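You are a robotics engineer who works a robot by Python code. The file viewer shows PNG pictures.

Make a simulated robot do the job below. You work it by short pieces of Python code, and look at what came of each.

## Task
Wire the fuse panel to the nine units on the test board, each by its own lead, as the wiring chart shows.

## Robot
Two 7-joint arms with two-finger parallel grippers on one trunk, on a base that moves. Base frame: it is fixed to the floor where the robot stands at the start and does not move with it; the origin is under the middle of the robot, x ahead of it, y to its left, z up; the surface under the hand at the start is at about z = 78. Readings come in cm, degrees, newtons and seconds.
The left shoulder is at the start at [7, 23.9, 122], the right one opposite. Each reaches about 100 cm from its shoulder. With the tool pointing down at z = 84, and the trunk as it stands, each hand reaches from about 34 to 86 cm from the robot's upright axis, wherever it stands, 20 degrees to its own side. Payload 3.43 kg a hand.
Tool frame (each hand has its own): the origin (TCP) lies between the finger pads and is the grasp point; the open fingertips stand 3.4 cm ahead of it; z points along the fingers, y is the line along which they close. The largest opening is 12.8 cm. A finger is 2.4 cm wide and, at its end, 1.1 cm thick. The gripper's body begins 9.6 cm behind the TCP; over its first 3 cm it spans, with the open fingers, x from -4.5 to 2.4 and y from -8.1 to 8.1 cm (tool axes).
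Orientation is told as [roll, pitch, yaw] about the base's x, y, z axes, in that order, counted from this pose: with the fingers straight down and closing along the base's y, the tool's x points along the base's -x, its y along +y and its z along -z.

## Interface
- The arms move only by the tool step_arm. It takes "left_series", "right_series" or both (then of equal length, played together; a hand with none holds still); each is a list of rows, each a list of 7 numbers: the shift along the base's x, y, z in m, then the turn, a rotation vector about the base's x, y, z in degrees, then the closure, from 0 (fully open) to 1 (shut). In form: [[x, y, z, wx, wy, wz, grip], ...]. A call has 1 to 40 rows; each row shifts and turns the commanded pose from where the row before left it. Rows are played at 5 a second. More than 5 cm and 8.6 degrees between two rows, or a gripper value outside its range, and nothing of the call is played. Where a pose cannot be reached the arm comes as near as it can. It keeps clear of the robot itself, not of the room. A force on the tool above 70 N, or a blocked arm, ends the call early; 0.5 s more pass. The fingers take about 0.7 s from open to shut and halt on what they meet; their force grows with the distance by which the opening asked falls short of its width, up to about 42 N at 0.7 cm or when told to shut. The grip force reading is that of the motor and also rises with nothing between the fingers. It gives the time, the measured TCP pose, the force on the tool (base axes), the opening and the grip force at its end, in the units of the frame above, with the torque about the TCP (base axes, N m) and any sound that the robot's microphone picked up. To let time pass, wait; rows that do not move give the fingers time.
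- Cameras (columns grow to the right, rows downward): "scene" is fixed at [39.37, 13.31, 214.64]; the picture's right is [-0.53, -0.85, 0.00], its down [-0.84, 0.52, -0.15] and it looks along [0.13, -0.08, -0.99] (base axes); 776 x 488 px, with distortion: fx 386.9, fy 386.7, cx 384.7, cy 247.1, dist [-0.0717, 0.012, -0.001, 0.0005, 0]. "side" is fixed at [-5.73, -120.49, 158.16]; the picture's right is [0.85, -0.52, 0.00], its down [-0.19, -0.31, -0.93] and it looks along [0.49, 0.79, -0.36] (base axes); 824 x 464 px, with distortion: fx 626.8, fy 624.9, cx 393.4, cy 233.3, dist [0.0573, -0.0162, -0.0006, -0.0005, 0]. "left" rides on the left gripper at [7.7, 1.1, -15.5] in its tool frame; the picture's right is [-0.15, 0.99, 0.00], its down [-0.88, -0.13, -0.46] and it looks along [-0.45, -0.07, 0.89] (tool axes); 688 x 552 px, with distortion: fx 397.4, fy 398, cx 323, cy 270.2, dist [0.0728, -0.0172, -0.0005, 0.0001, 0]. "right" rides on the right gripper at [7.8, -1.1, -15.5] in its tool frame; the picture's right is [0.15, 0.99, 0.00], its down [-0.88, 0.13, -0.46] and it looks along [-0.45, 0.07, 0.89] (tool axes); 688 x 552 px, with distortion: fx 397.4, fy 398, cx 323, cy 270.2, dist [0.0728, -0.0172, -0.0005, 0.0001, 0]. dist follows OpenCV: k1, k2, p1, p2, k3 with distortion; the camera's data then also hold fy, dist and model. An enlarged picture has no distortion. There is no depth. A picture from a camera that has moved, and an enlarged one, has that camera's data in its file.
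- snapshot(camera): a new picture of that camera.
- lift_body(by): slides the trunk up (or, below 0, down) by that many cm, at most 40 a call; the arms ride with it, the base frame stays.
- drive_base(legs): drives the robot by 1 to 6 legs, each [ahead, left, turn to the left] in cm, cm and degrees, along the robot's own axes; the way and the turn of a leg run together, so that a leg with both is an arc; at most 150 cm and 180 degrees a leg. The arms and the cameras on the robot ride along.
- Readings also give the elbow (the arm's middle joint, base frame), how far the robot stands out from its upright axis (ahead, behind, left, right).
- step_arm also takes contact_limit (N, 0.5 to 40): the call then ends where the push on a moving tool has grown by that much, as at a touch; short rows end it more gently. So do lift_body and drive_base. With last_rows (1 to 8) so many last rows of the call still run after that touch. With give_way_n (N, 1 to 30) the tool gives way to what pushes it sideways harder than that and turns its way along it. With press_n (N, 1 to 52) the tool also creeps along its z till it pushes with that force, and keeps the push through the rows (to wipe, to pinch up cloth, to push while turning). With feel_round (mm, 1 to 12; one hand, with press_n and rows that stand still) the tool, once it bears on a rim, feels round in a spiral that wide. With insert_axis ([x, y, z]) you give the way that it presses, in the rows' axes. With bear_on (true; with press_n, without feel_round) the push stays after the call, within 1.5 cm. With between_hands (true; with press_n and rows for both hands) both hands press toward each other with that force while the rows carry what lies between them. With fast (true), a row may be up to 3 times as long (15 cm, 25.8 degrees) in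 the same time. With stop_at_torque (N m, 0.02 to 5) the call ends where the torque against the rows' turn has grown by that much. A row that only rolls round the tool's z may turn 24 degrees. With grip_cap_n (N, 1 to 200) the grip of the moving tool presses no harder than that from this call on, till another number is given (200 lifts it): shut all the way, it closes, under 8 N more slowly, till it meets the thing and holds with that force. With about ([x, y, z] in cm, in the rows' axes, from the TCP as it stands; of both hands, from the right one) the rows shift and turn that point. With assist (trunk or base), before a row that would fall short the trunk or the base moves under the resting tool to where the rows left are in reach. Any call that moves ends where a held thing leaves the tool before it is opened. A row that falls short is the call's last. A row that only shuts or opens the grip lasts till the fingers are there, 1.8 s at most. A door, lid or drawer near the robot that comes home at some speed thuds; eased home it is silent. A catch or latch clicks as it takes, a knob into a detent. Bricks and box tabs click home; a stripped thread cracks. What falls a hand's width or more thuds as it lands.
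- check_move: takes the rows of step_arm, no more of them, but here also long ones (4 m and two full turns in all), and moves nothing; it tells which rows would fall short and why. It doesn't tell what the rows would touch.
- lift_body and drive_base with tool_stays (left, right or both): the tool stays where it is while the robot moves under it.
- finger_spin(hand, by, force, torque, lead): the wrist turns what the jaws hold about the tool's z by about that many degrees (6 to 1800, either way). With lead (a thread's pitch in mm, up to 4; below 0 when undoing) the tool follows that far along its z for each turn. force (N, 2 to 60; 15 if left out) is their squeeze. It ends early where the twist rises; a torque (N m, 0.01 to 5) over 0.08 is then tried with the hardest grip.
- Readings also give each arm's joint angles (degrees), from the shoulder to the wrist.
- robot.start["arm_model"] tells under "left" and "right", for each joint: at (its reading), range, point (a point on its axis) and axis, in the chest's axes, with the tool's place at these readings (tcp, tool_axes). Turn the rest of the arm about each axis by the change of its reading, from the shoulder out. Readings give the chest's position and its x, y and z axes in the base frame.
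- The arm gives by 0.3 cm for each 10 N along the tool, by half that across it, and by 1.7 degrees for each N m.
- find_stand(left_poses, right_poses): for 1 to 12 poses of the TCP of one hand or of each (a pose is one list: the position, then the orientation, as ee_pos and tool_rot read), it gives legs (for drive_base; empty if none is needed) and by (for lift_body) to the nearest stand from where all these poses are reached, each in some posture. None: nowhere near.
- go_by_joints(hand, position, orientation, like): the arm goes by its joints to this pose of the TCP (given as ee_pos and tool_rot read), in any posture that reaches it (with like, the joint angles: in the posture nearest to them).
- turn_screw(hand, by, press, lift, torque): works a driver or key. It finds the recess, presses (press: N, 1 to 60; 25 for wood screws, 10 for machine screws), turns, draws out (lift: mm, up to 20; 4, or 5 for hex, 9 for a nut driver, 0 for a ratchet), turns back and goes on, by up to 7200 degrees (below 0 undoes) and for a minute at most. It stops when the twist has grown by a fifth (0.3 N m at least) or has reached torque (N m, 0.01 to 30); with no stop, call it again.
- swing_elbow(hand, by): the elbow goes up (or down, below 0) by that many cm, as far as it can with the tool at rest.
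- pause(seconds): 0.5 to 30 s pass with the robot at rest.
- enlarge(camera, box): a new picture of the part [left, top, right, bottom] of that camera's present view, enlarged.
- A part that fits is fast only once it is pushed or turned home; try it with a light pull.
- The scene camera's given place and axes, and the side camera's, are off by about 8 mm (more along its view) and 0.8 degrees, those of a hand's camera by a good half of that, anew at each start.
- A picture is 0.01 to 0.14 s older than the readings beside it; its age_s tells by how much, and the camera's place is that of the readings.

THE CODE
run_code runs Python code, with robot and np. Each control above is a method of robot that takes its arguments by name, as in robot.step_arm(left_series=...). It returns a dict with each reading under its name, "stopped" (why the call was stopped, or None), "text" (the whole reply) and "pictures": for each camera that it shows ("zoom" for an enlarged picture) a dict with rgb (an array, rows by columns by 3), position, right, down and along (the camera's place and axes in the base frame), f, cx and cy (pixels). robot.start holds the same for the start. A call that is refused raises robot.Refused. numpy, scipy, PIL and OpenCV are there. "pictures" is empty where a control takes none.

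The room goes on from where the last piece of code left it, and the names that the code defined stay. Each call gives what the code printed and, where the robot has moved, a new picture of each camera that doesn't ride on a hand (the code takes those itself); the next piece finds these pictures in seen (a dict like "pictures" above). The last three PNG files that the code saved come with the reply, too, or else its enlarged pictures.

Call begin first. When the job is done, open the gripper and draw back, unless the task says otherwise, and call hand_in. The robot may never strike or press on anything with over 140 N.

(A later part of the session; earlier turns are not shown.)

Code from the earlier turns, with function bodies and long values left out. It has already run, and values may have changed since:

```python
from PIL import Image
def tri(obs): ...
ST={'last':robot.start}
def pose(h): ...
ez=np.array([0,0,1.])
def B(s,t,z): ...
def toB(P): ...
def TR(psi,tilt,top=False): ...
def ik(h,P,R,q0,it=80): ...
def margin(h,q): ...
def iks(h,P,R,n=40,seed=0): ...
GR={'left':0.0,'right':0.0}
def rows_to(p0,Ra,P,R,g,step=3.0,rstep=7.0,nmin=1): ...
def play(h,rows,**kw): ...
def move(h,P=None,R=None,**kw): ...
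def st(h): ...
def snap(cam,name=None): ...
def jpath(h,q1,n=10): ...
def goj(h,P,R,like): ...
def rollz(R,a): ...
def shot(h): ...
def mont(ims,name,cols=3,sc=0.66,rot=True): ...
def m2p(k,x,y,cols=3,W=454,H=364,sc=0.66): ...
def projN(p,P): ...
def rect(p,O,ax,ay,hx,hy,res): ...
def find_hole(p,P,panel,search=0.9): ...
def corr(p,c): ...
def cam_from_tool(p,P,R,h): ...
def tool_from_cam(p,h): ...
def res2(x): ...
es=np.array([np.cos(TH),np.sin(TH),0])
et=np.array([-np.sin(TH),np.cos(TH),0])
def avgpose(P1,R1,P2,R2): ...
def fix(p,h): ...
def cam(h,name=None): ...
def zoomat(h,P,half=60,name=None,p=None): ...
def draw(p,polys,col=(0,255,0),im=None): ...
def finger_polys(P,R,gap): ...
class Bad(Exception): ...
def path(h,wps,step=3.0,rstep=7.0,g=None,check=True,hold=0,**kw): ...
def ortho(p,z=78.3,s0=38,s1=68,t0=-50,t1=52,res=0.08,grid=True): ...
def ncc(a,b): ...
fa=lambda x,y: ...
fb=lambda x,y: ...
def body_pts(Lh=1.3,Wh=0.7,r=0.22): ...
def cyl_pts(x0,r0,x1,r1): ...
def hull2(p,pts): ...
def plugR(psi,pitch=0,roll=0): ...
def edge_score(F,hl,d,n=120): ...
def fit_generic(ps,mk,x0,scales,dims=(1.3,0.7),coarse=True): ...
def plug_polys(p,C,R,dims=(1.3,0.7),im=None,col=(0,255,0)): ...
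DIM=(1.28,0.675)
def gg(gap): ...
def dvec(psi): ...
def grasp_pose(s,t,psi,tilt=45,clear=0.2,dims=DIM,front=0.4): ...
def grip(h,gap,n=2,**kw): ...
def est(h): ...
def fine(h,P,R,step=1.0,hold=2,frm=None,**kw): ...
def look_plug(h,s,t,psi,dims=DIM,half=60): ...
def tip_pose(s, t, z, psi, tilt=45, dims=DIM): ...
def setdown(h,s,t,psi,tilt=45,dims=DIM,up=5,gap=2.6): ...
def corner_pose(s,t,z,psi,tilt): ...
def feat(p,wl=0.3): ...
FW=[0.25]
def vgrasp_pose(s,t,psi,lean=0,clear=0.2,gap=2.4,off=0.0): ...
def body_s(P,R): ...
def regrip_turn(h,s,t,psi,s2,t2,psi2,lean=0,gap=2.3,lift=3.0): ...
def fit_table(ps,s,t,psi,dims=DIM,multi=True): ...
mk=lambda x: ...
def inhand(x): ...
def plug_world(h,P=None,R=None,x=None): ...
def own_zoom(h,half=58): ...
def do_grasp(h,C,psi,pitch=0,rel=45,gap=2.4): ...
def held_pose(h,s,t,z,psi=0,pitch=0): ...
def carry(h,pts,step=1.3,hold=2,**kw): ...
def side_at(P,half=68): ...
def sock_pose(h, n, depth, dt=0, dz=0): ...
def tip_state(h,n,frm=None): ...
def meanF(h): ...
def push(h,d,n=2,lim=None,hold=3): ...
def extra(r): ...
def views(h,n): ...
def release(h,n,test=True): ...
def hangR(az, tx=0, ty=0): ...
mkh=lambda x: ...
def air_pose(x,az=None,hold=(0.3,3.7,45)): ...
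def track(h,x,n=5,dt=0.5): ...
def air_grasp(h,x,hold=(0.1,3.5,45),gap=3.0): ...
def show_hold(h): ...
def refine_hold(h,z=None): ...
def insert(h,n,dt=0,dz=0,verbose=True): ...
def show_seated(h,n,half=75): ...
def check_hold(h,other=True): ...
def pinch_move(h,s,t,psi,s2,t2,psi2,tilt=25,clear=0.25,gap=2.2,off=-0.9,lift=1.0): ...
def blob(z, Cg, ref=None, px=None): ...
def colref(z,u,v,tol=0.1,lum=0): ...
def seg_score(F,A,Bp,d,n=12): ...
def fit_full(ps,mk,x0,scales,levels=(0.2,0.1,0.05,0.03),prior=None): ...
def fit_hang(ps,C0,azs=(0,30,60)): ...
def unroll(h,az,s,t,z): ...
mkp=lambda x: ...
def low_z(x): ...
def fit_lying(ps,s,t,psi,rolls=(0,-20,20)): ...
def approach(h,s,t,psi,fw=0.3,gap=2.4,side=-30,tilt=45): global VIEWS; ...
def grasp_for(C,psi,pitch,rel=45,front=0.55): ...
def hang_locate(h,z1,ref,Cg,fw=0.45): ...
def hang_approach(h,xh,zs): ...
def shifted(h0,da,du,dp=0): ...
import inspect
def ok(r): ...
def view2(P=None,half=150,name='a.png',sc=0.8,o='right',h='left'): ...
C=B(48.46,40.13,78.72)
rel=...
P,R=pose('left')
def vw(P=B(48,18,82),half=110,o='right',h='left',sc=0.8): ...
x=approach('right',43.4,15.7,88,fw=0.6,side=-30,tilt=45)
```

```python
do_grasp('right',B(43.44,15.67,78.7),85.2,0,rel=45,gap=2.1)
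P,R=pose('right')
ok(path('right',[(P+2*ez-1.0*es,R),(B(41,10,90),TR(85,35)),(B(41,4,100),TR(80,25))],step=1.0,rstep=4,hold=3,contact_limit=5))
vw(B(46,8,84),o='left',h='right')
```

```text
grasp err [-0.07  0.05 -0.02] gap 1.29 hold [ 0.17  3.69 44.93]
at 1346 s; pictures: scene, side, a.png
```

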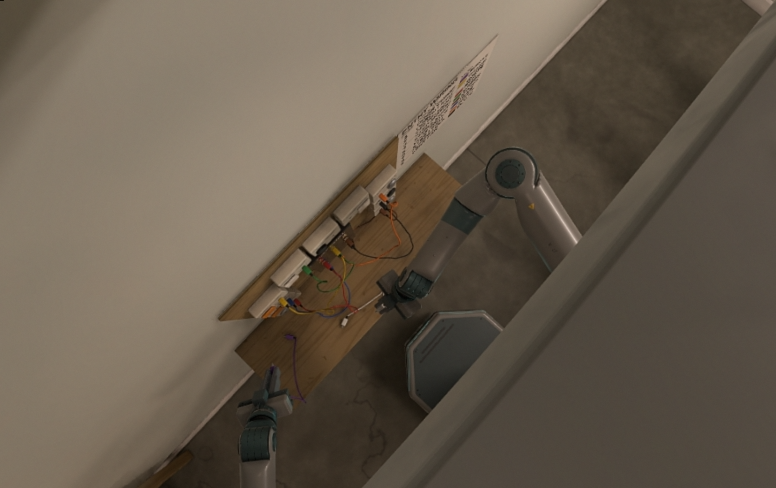

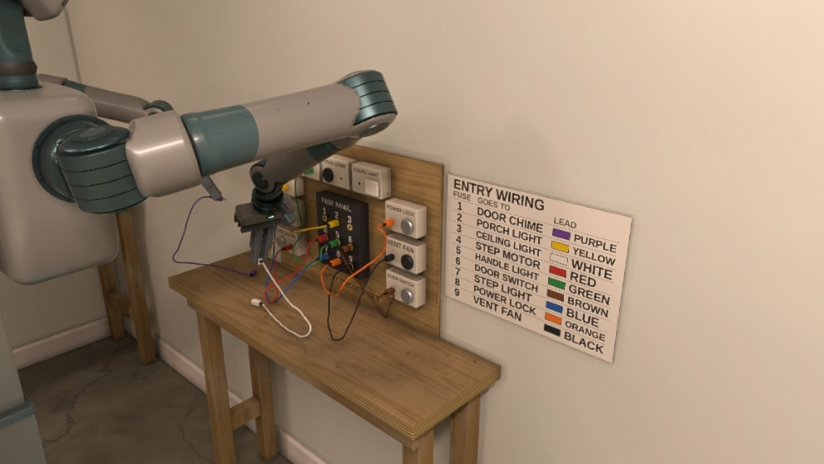

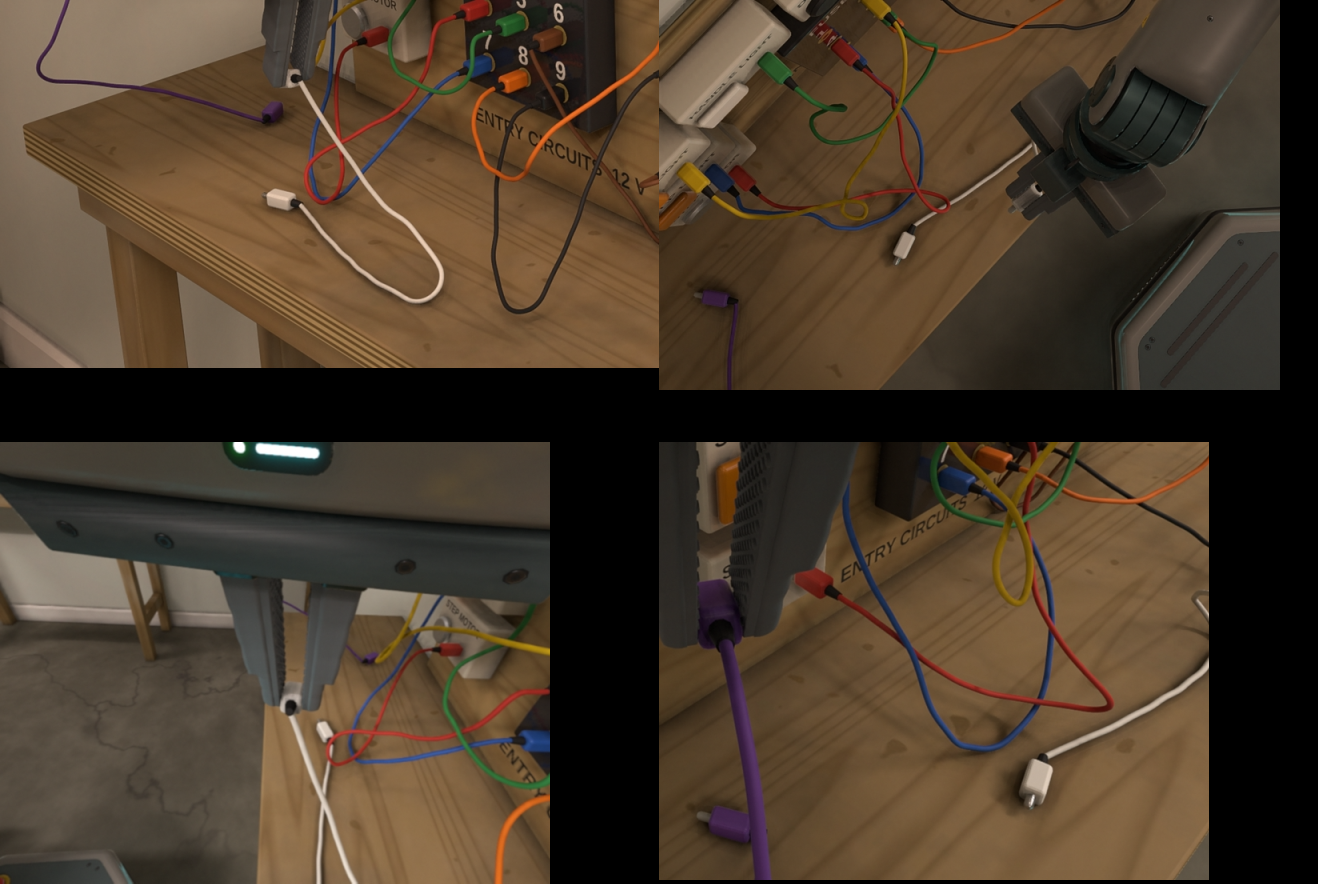

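```python
ok(path('right',[(B(42,-12,108),TR(60,30)),(B(45,-20,117),TR(30,35))],step=1.0,rstep=4,hold=2,contact_limit=5))
ok(carry('left',[(48,42,98,15),(48,44,88,55),(47.5,44.5,82,72)],step=1.2,contact_limit=5))
vw(B(46,20,82),half=130,o='right',h='left'); st('left')
```

```text
left B [46.82 41.98 84.74] rpy [0.9, -43.0, 85.7] F [-0.29  0.9   0.5 ] gap 1.26 42.2 q [64.5, 44.5, -104.6, 101.3, 35.6, -97.0, 141.9] elb [ 26.74  52.01 118.97]
at 1370 s; pictures: scene, side, a.png
```

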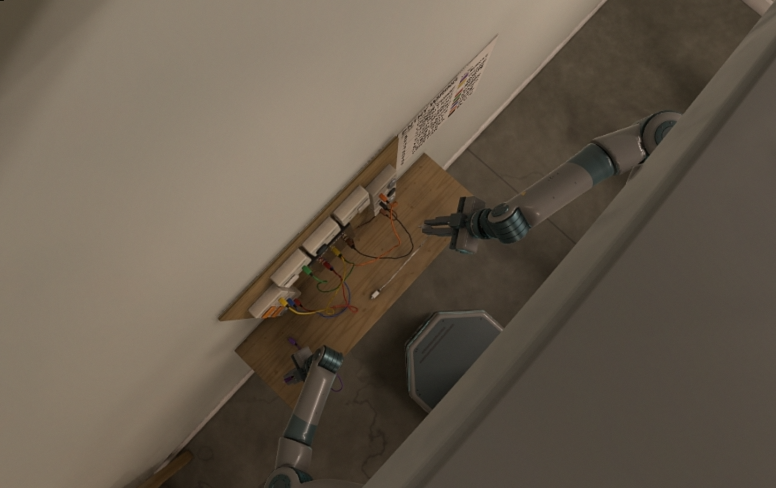

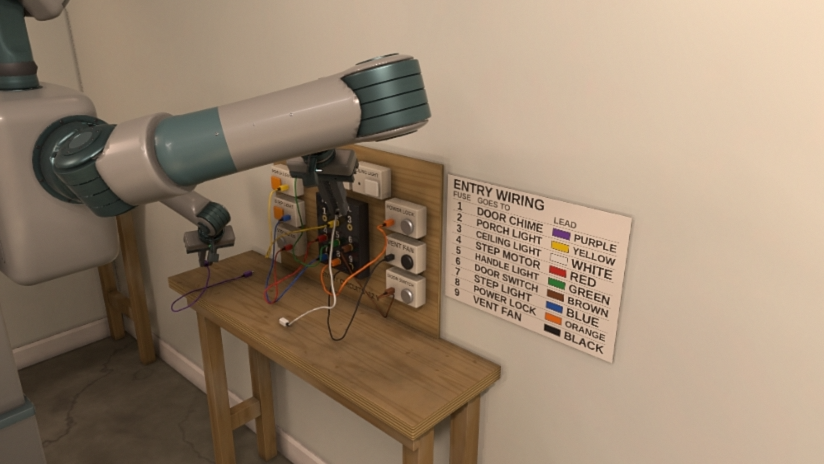

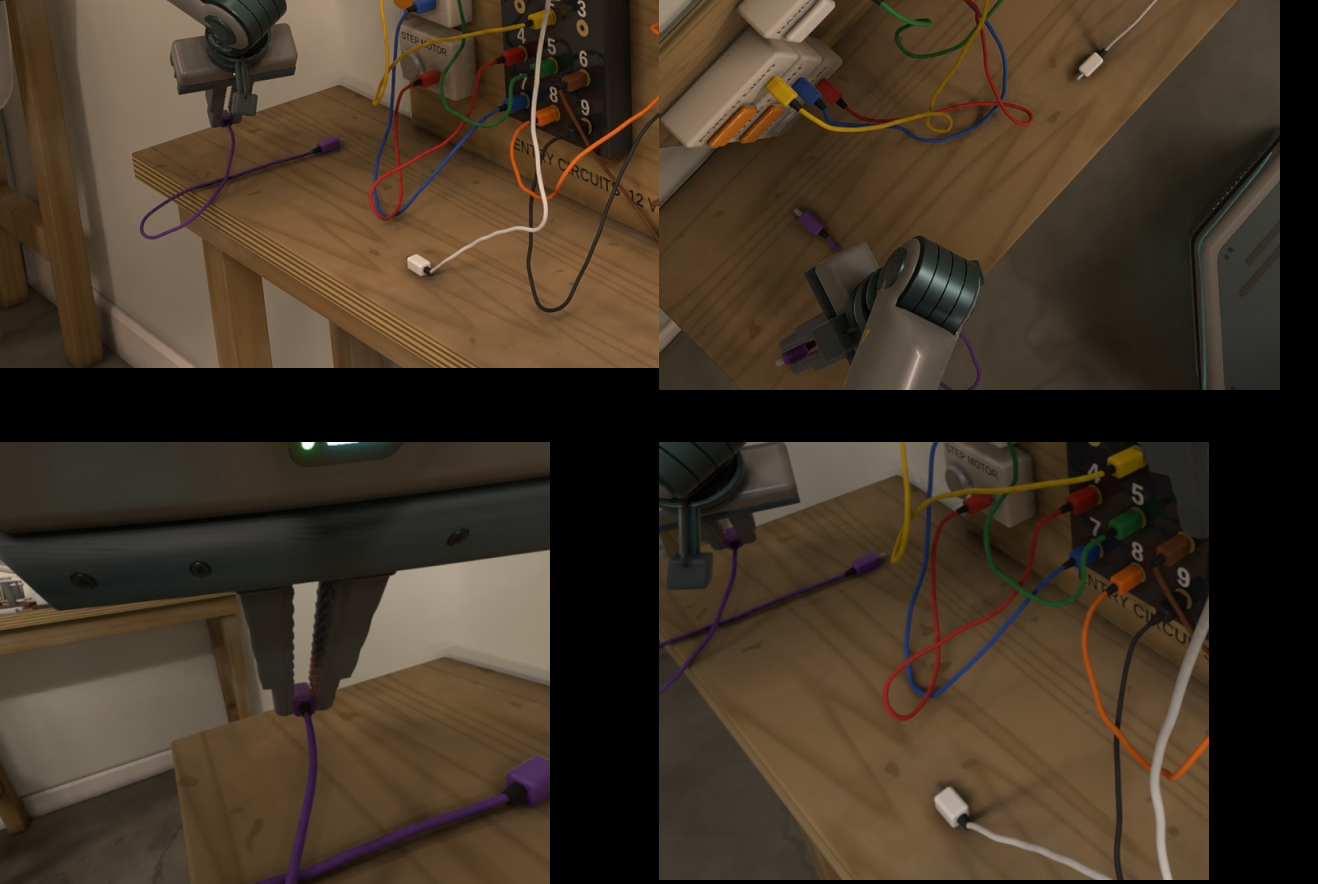

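```python
ok(carry('left',[(48,40,87,30),(47,31,88,-25),(45.5,23,85,-65),(45,20.5,81.5,-80)],step=1.2,contact_limit=5))
vw(B(46,25,82),half=130,o='right',h='left'); st('left')
```

```text
left B [44.52 23.07 84.31] rpy [-0.7, -43.1, -65.0] F [-0.09  0.44 -1.4 ] gap 1.26 42.1 q [85.9, 46.5, -140.7, 96.8, -2.0, 15.5, 61.5] elb [ 28.06  54.06 128.91]
at 1380 s; pictures: scene, side, a.png
```

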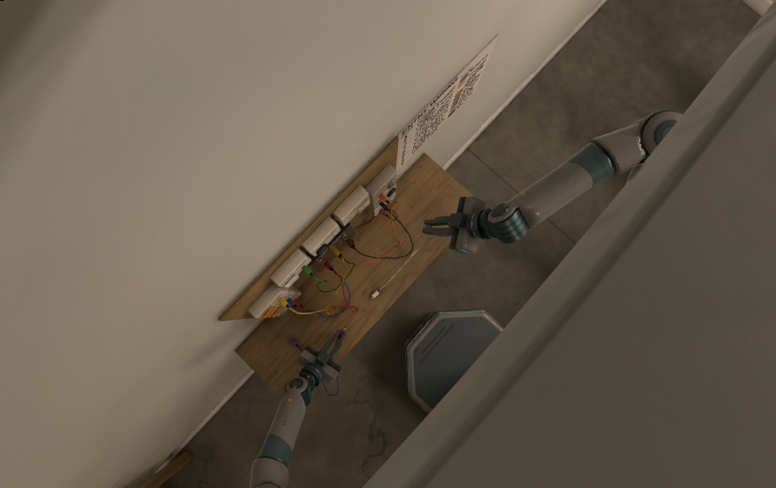

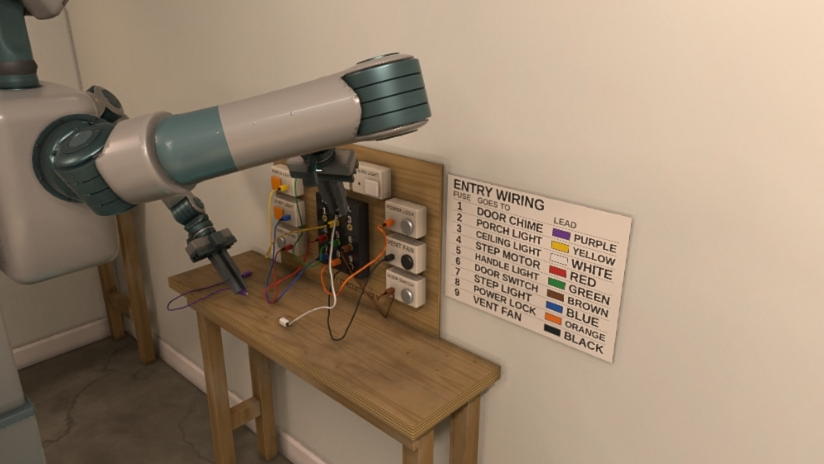

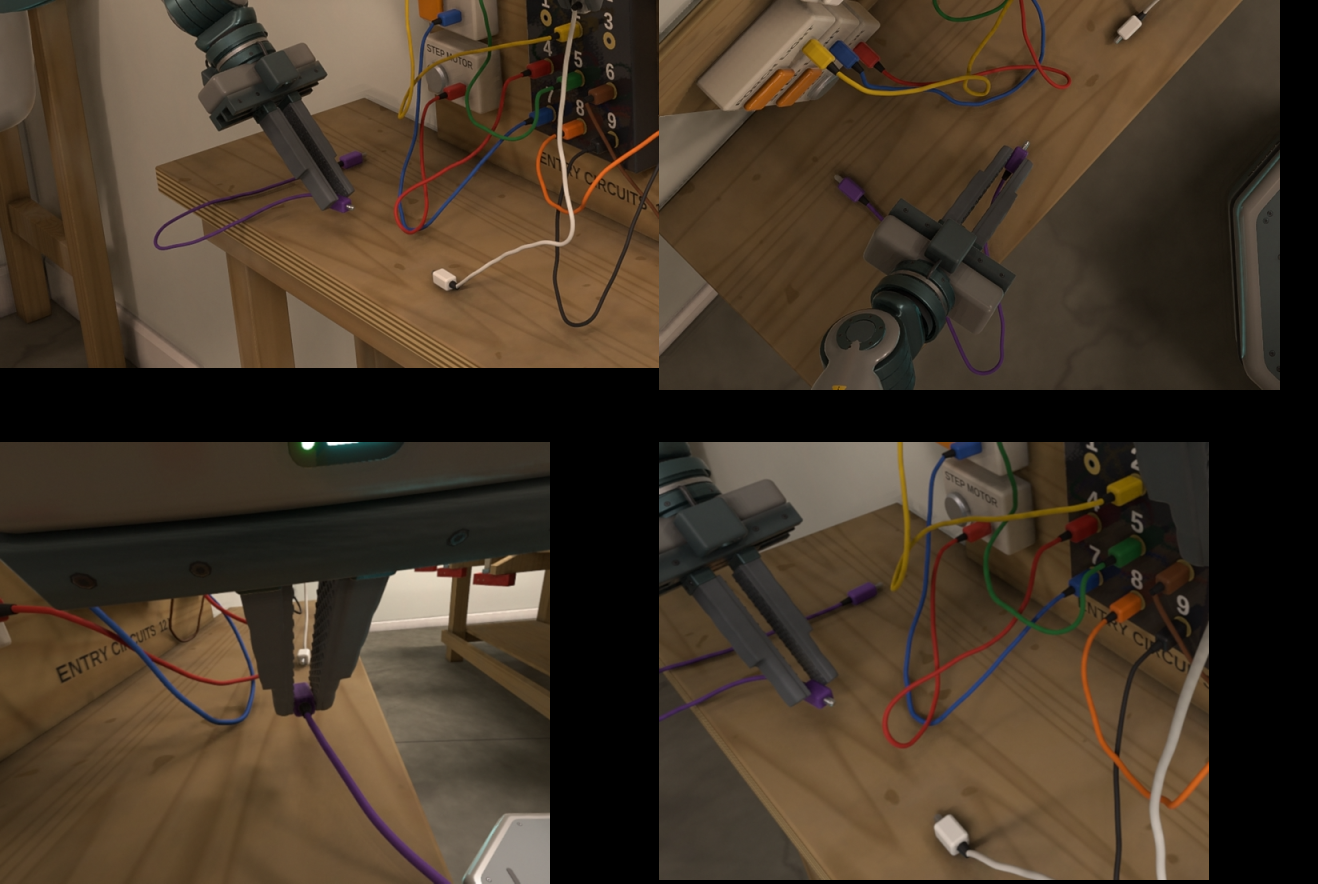

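```python
ok(carry('left',[(52,26,81.5,-40),(53.5,26.5,80.0,-30)],step=1.0,contact_limit=5))
P,R=held_pose('left',53.5,26.5,78.85,-30); r=fine('left',P,R,step=0.5,hold=2,contact_limit=4); print(r['stopped'])
grip('left',2.8,4); P,R=pose('left'); move('left',P+3*ez-1*R[:,2],None,step=1.0); move('left',B(46,30,98),TR(-30,25),step=2,hold=4)
vw(B(46,25,82),half=130,o='right',h='left'); st('left')
```

```text
None
left B [46.08 30.02 97.96] rpy [0.0, -25.4, -15.5] F [ 0.19 -0.05  0.8 ] gap 2.77 0.1 q [95.5, 60.9, -123.6, 122.4, 56.2, -44.4, 45.0] elb [ 20.54  60.33 134.92]
at 1391 s; pictures: scene, side, a.png
```

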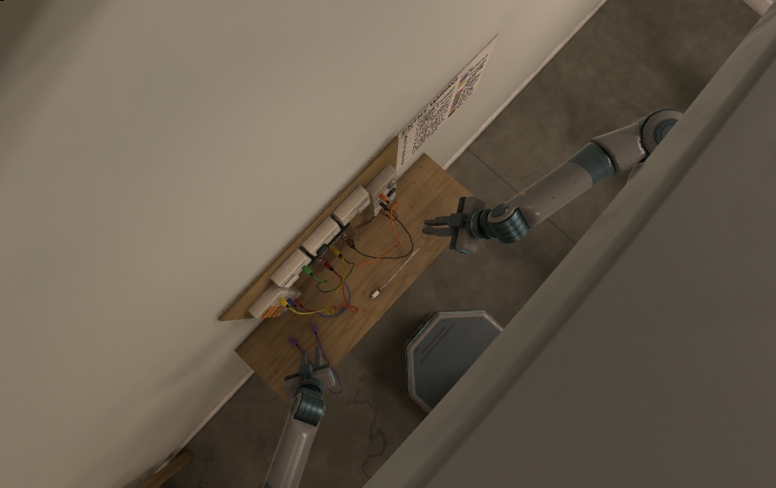

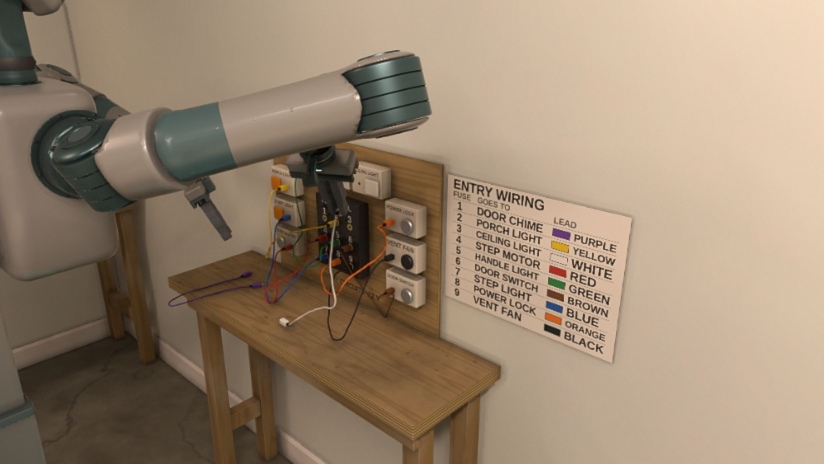

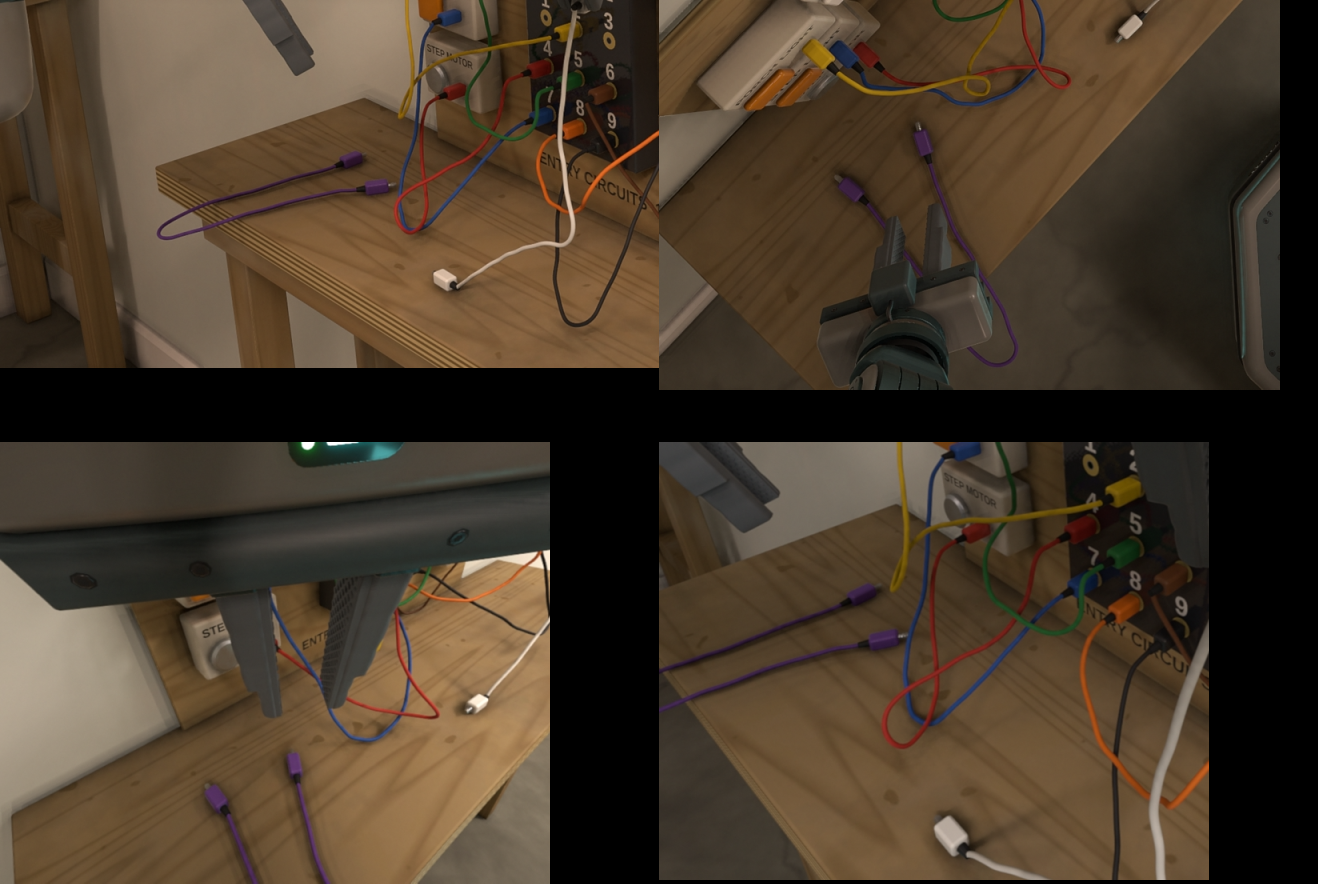

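```python
ok(carry('right',[(50,-12,120,15),(50.5,-6,128,0)],step=1.2,contact_limit=6))
ok(carry('right',[(50.5,-6,141,0)],step=0.8,contact_limit=6))
move('left',B(43,20,103),TR(-62,40),g=gg(5),step=2)
robot.pause(seconds=7); ST['last']=robot.pause(seconds=0.5)
Cg=B(44.5,-6,95)
z1=zoomat('left',Cg,110); zs=side_at(Cg,110)
mont([z1['rgb'][::-1,::-1],zs['rgb'],cam('left')['rgb'][::-1,::-1]],'a.png',cols=2,sc=1.0,rot=False); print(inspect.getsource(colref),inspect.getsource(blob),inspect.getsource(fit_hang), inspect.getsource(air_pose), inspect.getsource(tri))
```

```text
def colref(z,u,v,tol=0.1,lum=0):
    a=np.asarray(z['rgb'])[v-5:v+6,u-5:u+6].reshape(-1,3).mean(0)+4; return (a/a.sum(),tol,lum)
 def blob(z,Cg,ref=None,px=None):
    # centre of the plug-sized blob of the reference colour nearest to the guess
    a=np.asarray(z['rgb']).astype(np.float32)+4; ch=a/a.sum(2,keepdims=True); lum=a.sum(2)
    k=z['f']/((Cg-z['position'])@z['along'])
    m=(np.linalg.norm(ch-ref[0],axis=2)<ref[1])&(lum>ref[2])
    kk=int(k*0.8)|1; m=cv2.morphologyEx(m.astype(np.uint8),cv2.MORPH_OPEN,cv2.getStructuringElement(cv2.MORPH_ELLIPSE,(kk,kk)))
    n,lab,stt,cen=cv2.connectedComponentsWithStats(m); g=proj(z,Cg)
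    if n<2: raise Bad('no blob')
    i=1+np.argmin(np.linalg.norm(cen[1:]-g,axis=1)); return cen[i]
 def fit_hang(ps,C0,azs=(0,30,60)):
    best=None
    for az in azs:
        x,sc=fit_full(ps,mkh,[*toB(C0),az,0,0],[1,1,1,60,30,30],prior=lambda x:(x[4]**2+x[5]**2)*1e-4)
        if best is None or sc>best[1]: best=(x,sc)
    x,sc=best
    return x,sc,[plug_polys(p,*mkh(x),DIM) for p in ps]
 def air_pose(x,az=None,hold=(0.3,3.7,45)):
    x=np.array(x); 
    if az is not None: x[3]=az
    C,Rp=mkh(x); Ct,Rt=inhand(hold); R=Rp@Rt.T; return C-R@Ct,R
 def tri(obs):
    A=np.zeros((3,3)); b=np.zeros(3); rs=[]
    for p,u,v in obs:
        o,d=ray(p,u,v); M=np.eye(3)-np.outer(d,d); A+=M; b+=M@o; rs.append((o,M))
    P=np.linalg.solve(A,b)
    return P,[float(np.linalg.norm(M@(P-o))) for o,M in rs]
at 1417 s; pictures: scene, side, a.png
```

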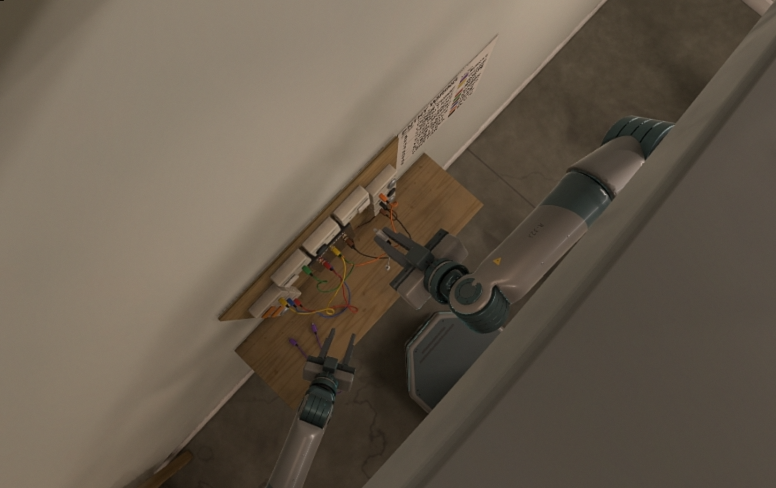

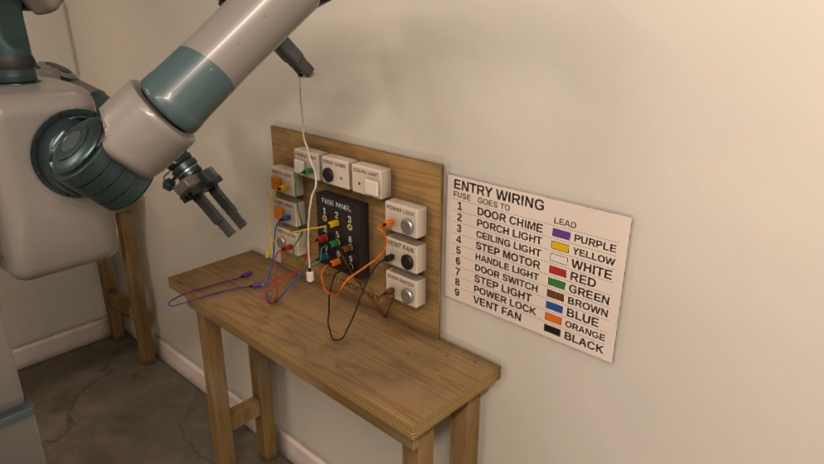

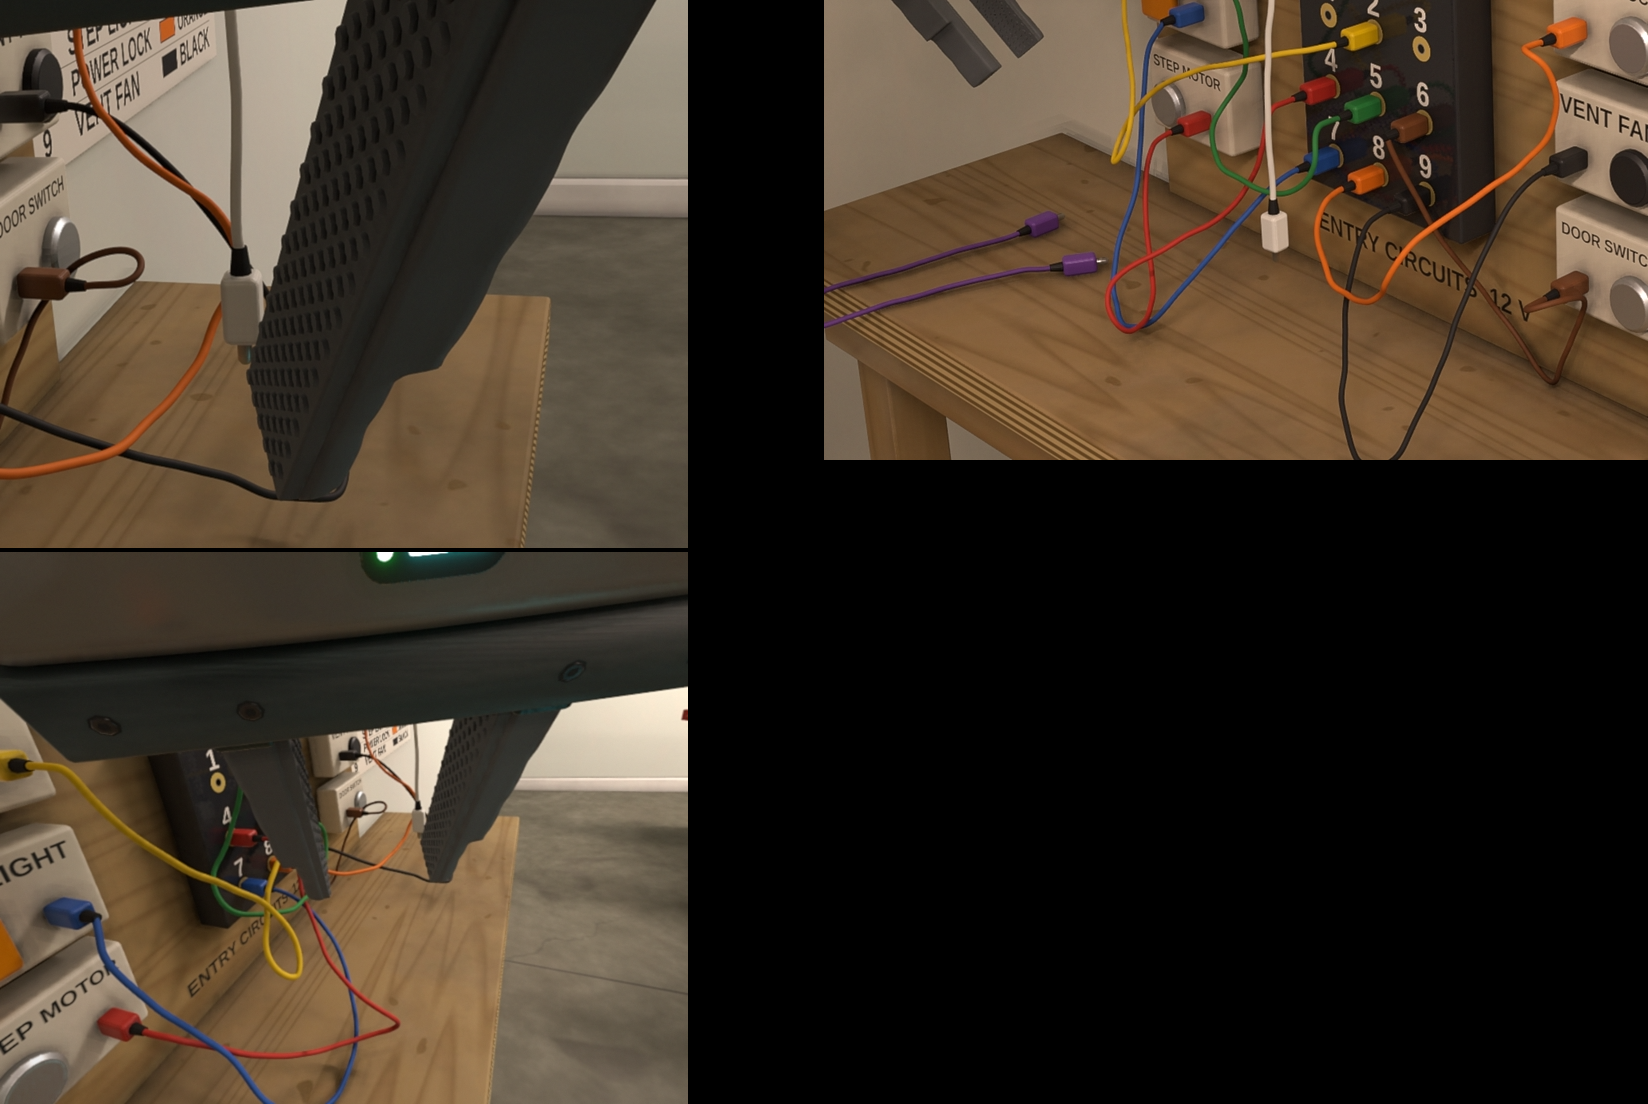

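```python
H,W=z1['rgb'].shape[:2]
Ch,e=tri([(z1,W-1-243,H-1-307),(zs,450,231)]); print(toB(Ch),e)
ok(carry('right',[(47.5,-5,142,0)],step=0.4,contact_limit=6))
Cg=Ch+B(47.5,-5,142)-B(50.5,-6,141)
move('left',B(43,18,105),TR(-72,40),g=gg(7),step=2)
robot.pause(seconds=6); ST['last']=robot.pause(seconds=0.5)
z1=zoomat('left',Cg,70); zs=side_at(Cg,40)
s,t,z=toB(Cg); move('left',B(s-3,t+12,z+7),TR(-40,42),hold=4)
z2=zoomat('left',Cg,85)
mont([z1['rgb'][::-1,::-1],z2['rgb'][::-1,::-1],zs['rgb']],'a.png',cols=2,sc=1.0,rot=False); print(z1['rgb'].shape,z2['rgb'].shape)
```

```text
[48.08 -5.44 93.66] [0.03980361522109723, 0.03980361522111889]
(548, 688, 3) (548, 688, 3)
at 1429 s; pictures: scene, side, a.png
```

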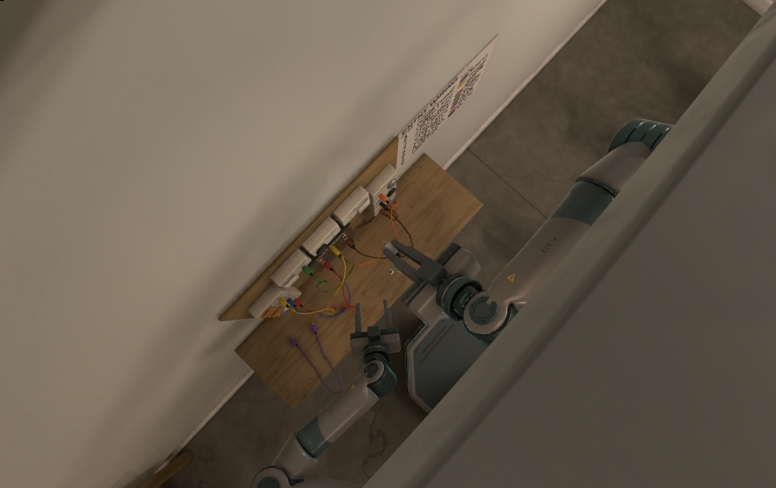

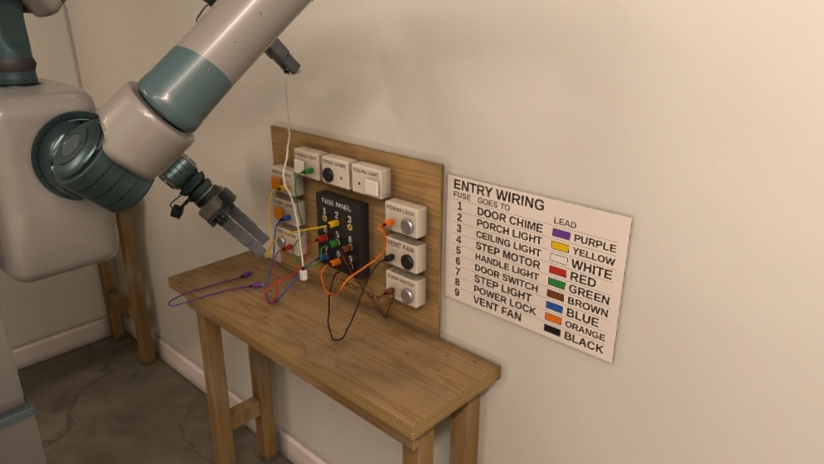

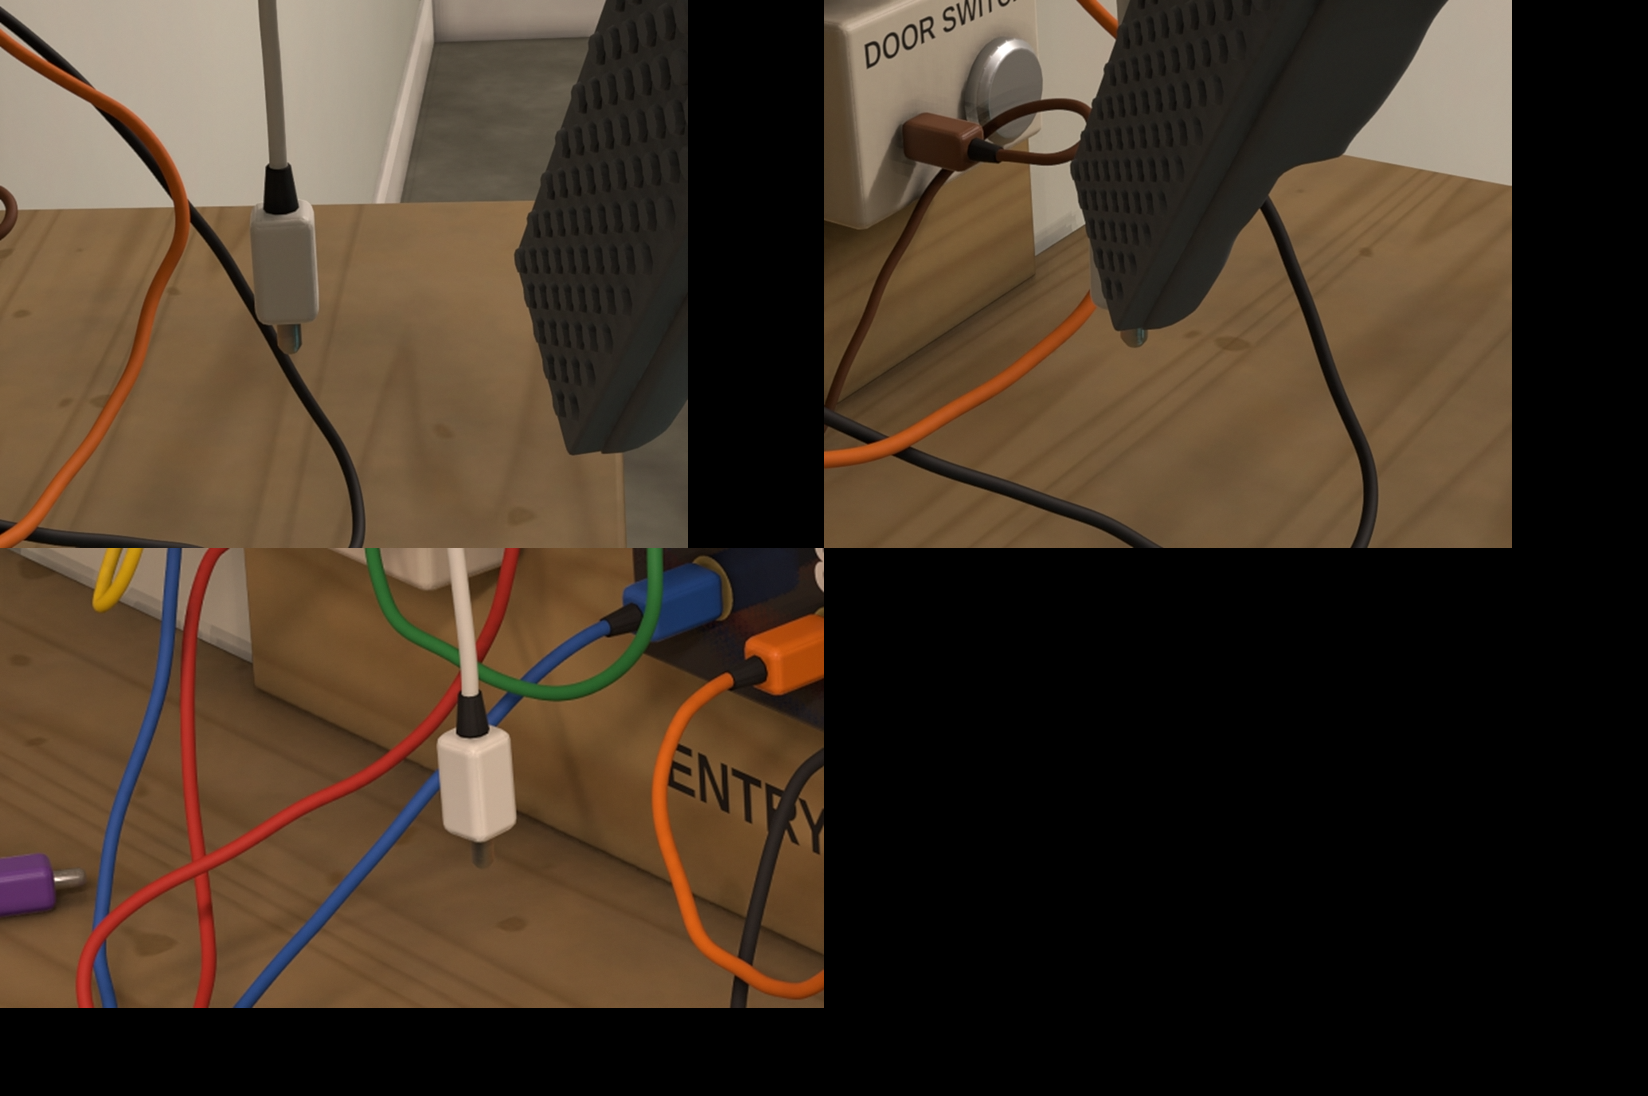

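```python
move('left',B(s-3,t+12,z+7),TR(-50,42),g=gg(8),hold=4)
ims=[];zz=[]
for i in range(4):
    ST['last']=robot.pause(seconds=2.5); z2=zoomat('left',Cg,60); zs=side_at(Cg,30); zz.append((z2,zs)); ims+=[z2['rgb'][::-1,::-1],zs['rgb']]
mont(ims[0::2]+ims[1::2],'a.png',cols=4,sc=0.45,rot=False)
```

```text
at 1441 s; pictures: scene, side, a.png
```

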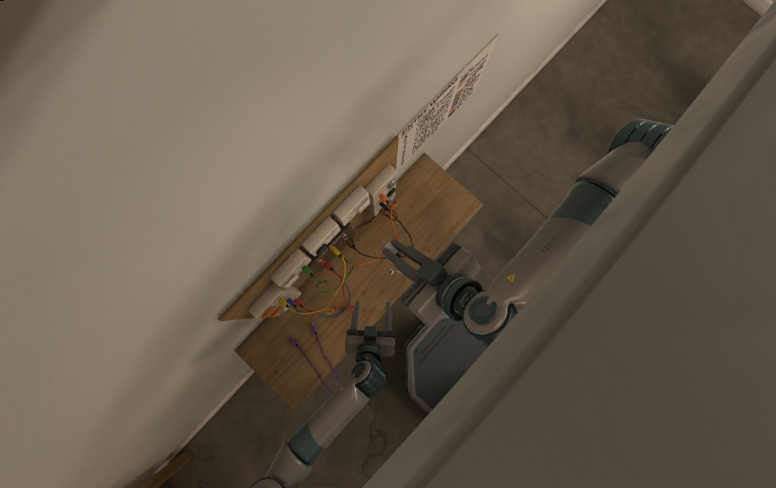

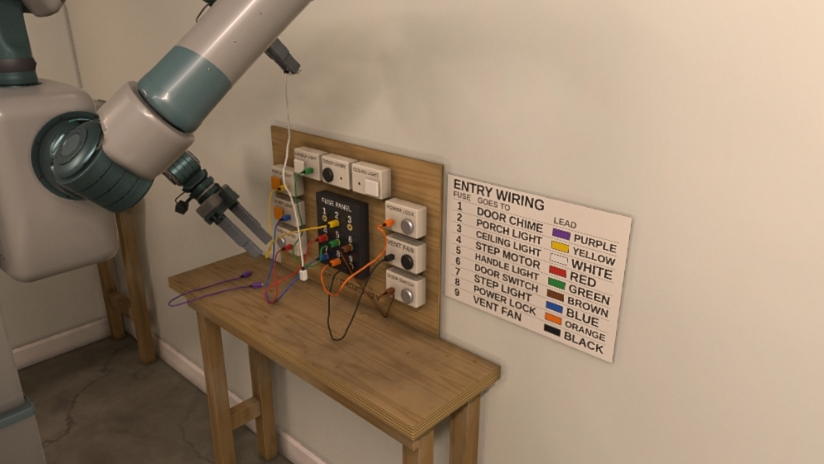

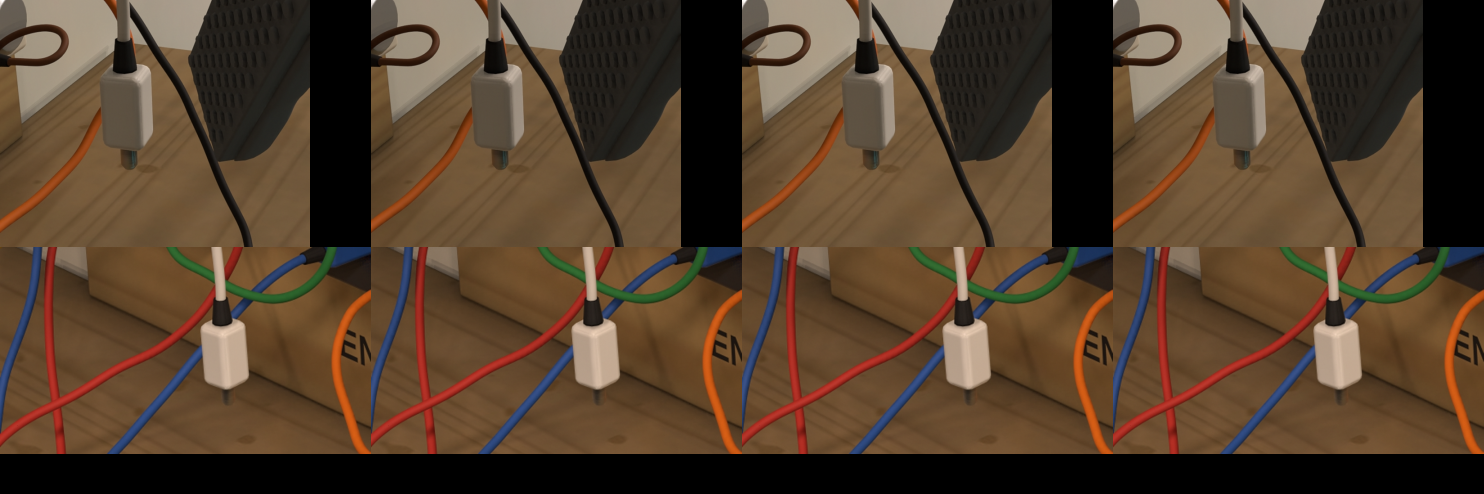

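```python
u2=(687-(1240-1113)/0.45,547-108/0.45); us=((1338-1113)/0.45,(354-247)/0.45)
Ch,e=tri([(z1,687-285,547-262),(z2,*u2),(zs,*us)]); print(toB(Ch),e)
FW[0]=0.6
xh,sc_,ims=fit_hang([z1,z2],Ch); print(xh,sc_)
mont(ims,'b.png',sc=0.5)
xh=hang_approach('left',xh,[z1,z2])
```

```text
[46.37 -5.27 94.52] [0.03868912246424851, 0.029850169806526362, 0.06473805948895728]
[46.43 -5.35 94.55 92.91 -0.77 -0.89] 0.6199821558508983
left B [ 39.62  -5.66 100.68] rpy [1.2, 46.0, -161.8] F [-0.15 -0.17  0.  ] gap 4.49 0.1 q [89.6, -4.7, -120.3, 124.2, 40.1, -100.0, -40.1] elb [ 40.14  18.31 132.17]
[46.37 -5.18 94.63  4.18  1.63 -0.09] 0.45
at 1449 s; pictures: scene, side, b.png, a.png
```

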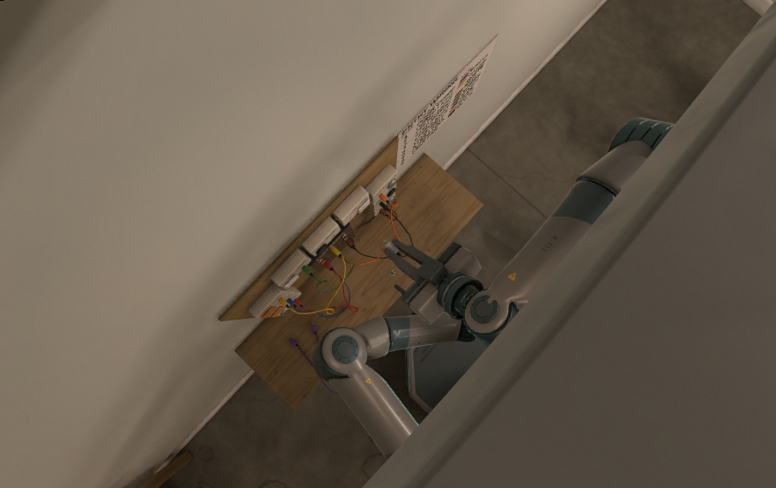

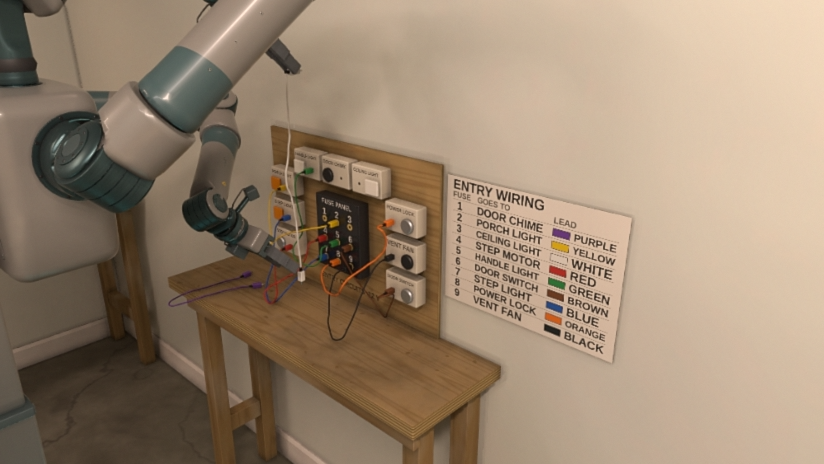

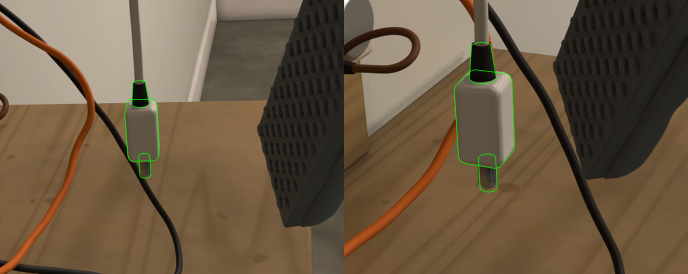

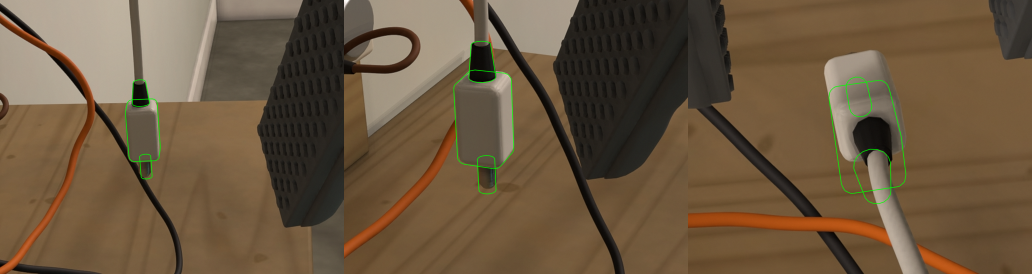

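```python
ims=[];zz=[]
for i in range(4):
    ST['last']=robot.pause(seconds=2.3); z3=zoomat('left',B(*xh[:3]),57); zs=side_at(B(*xh[:3]),30); zz.append((z3,zs)); ims+=[plug_polys(z3,*mkh(xh),DIM),plug_polys(zs,*mkh(xh),DIM)]
mont(ims[0::2]+ims[1::2],'a.png',cols=4,sc=0.45,rot=False)
mont([side_at(B(42,-5,108),110)['rgb'],cam('left')['rgb'],cam('right')['rgb'][::-1,::-1]],'b.png',sc=0.7,rot=False)
```

```text
at 1458 s; pictures: scene, side, a.png, b.png
```

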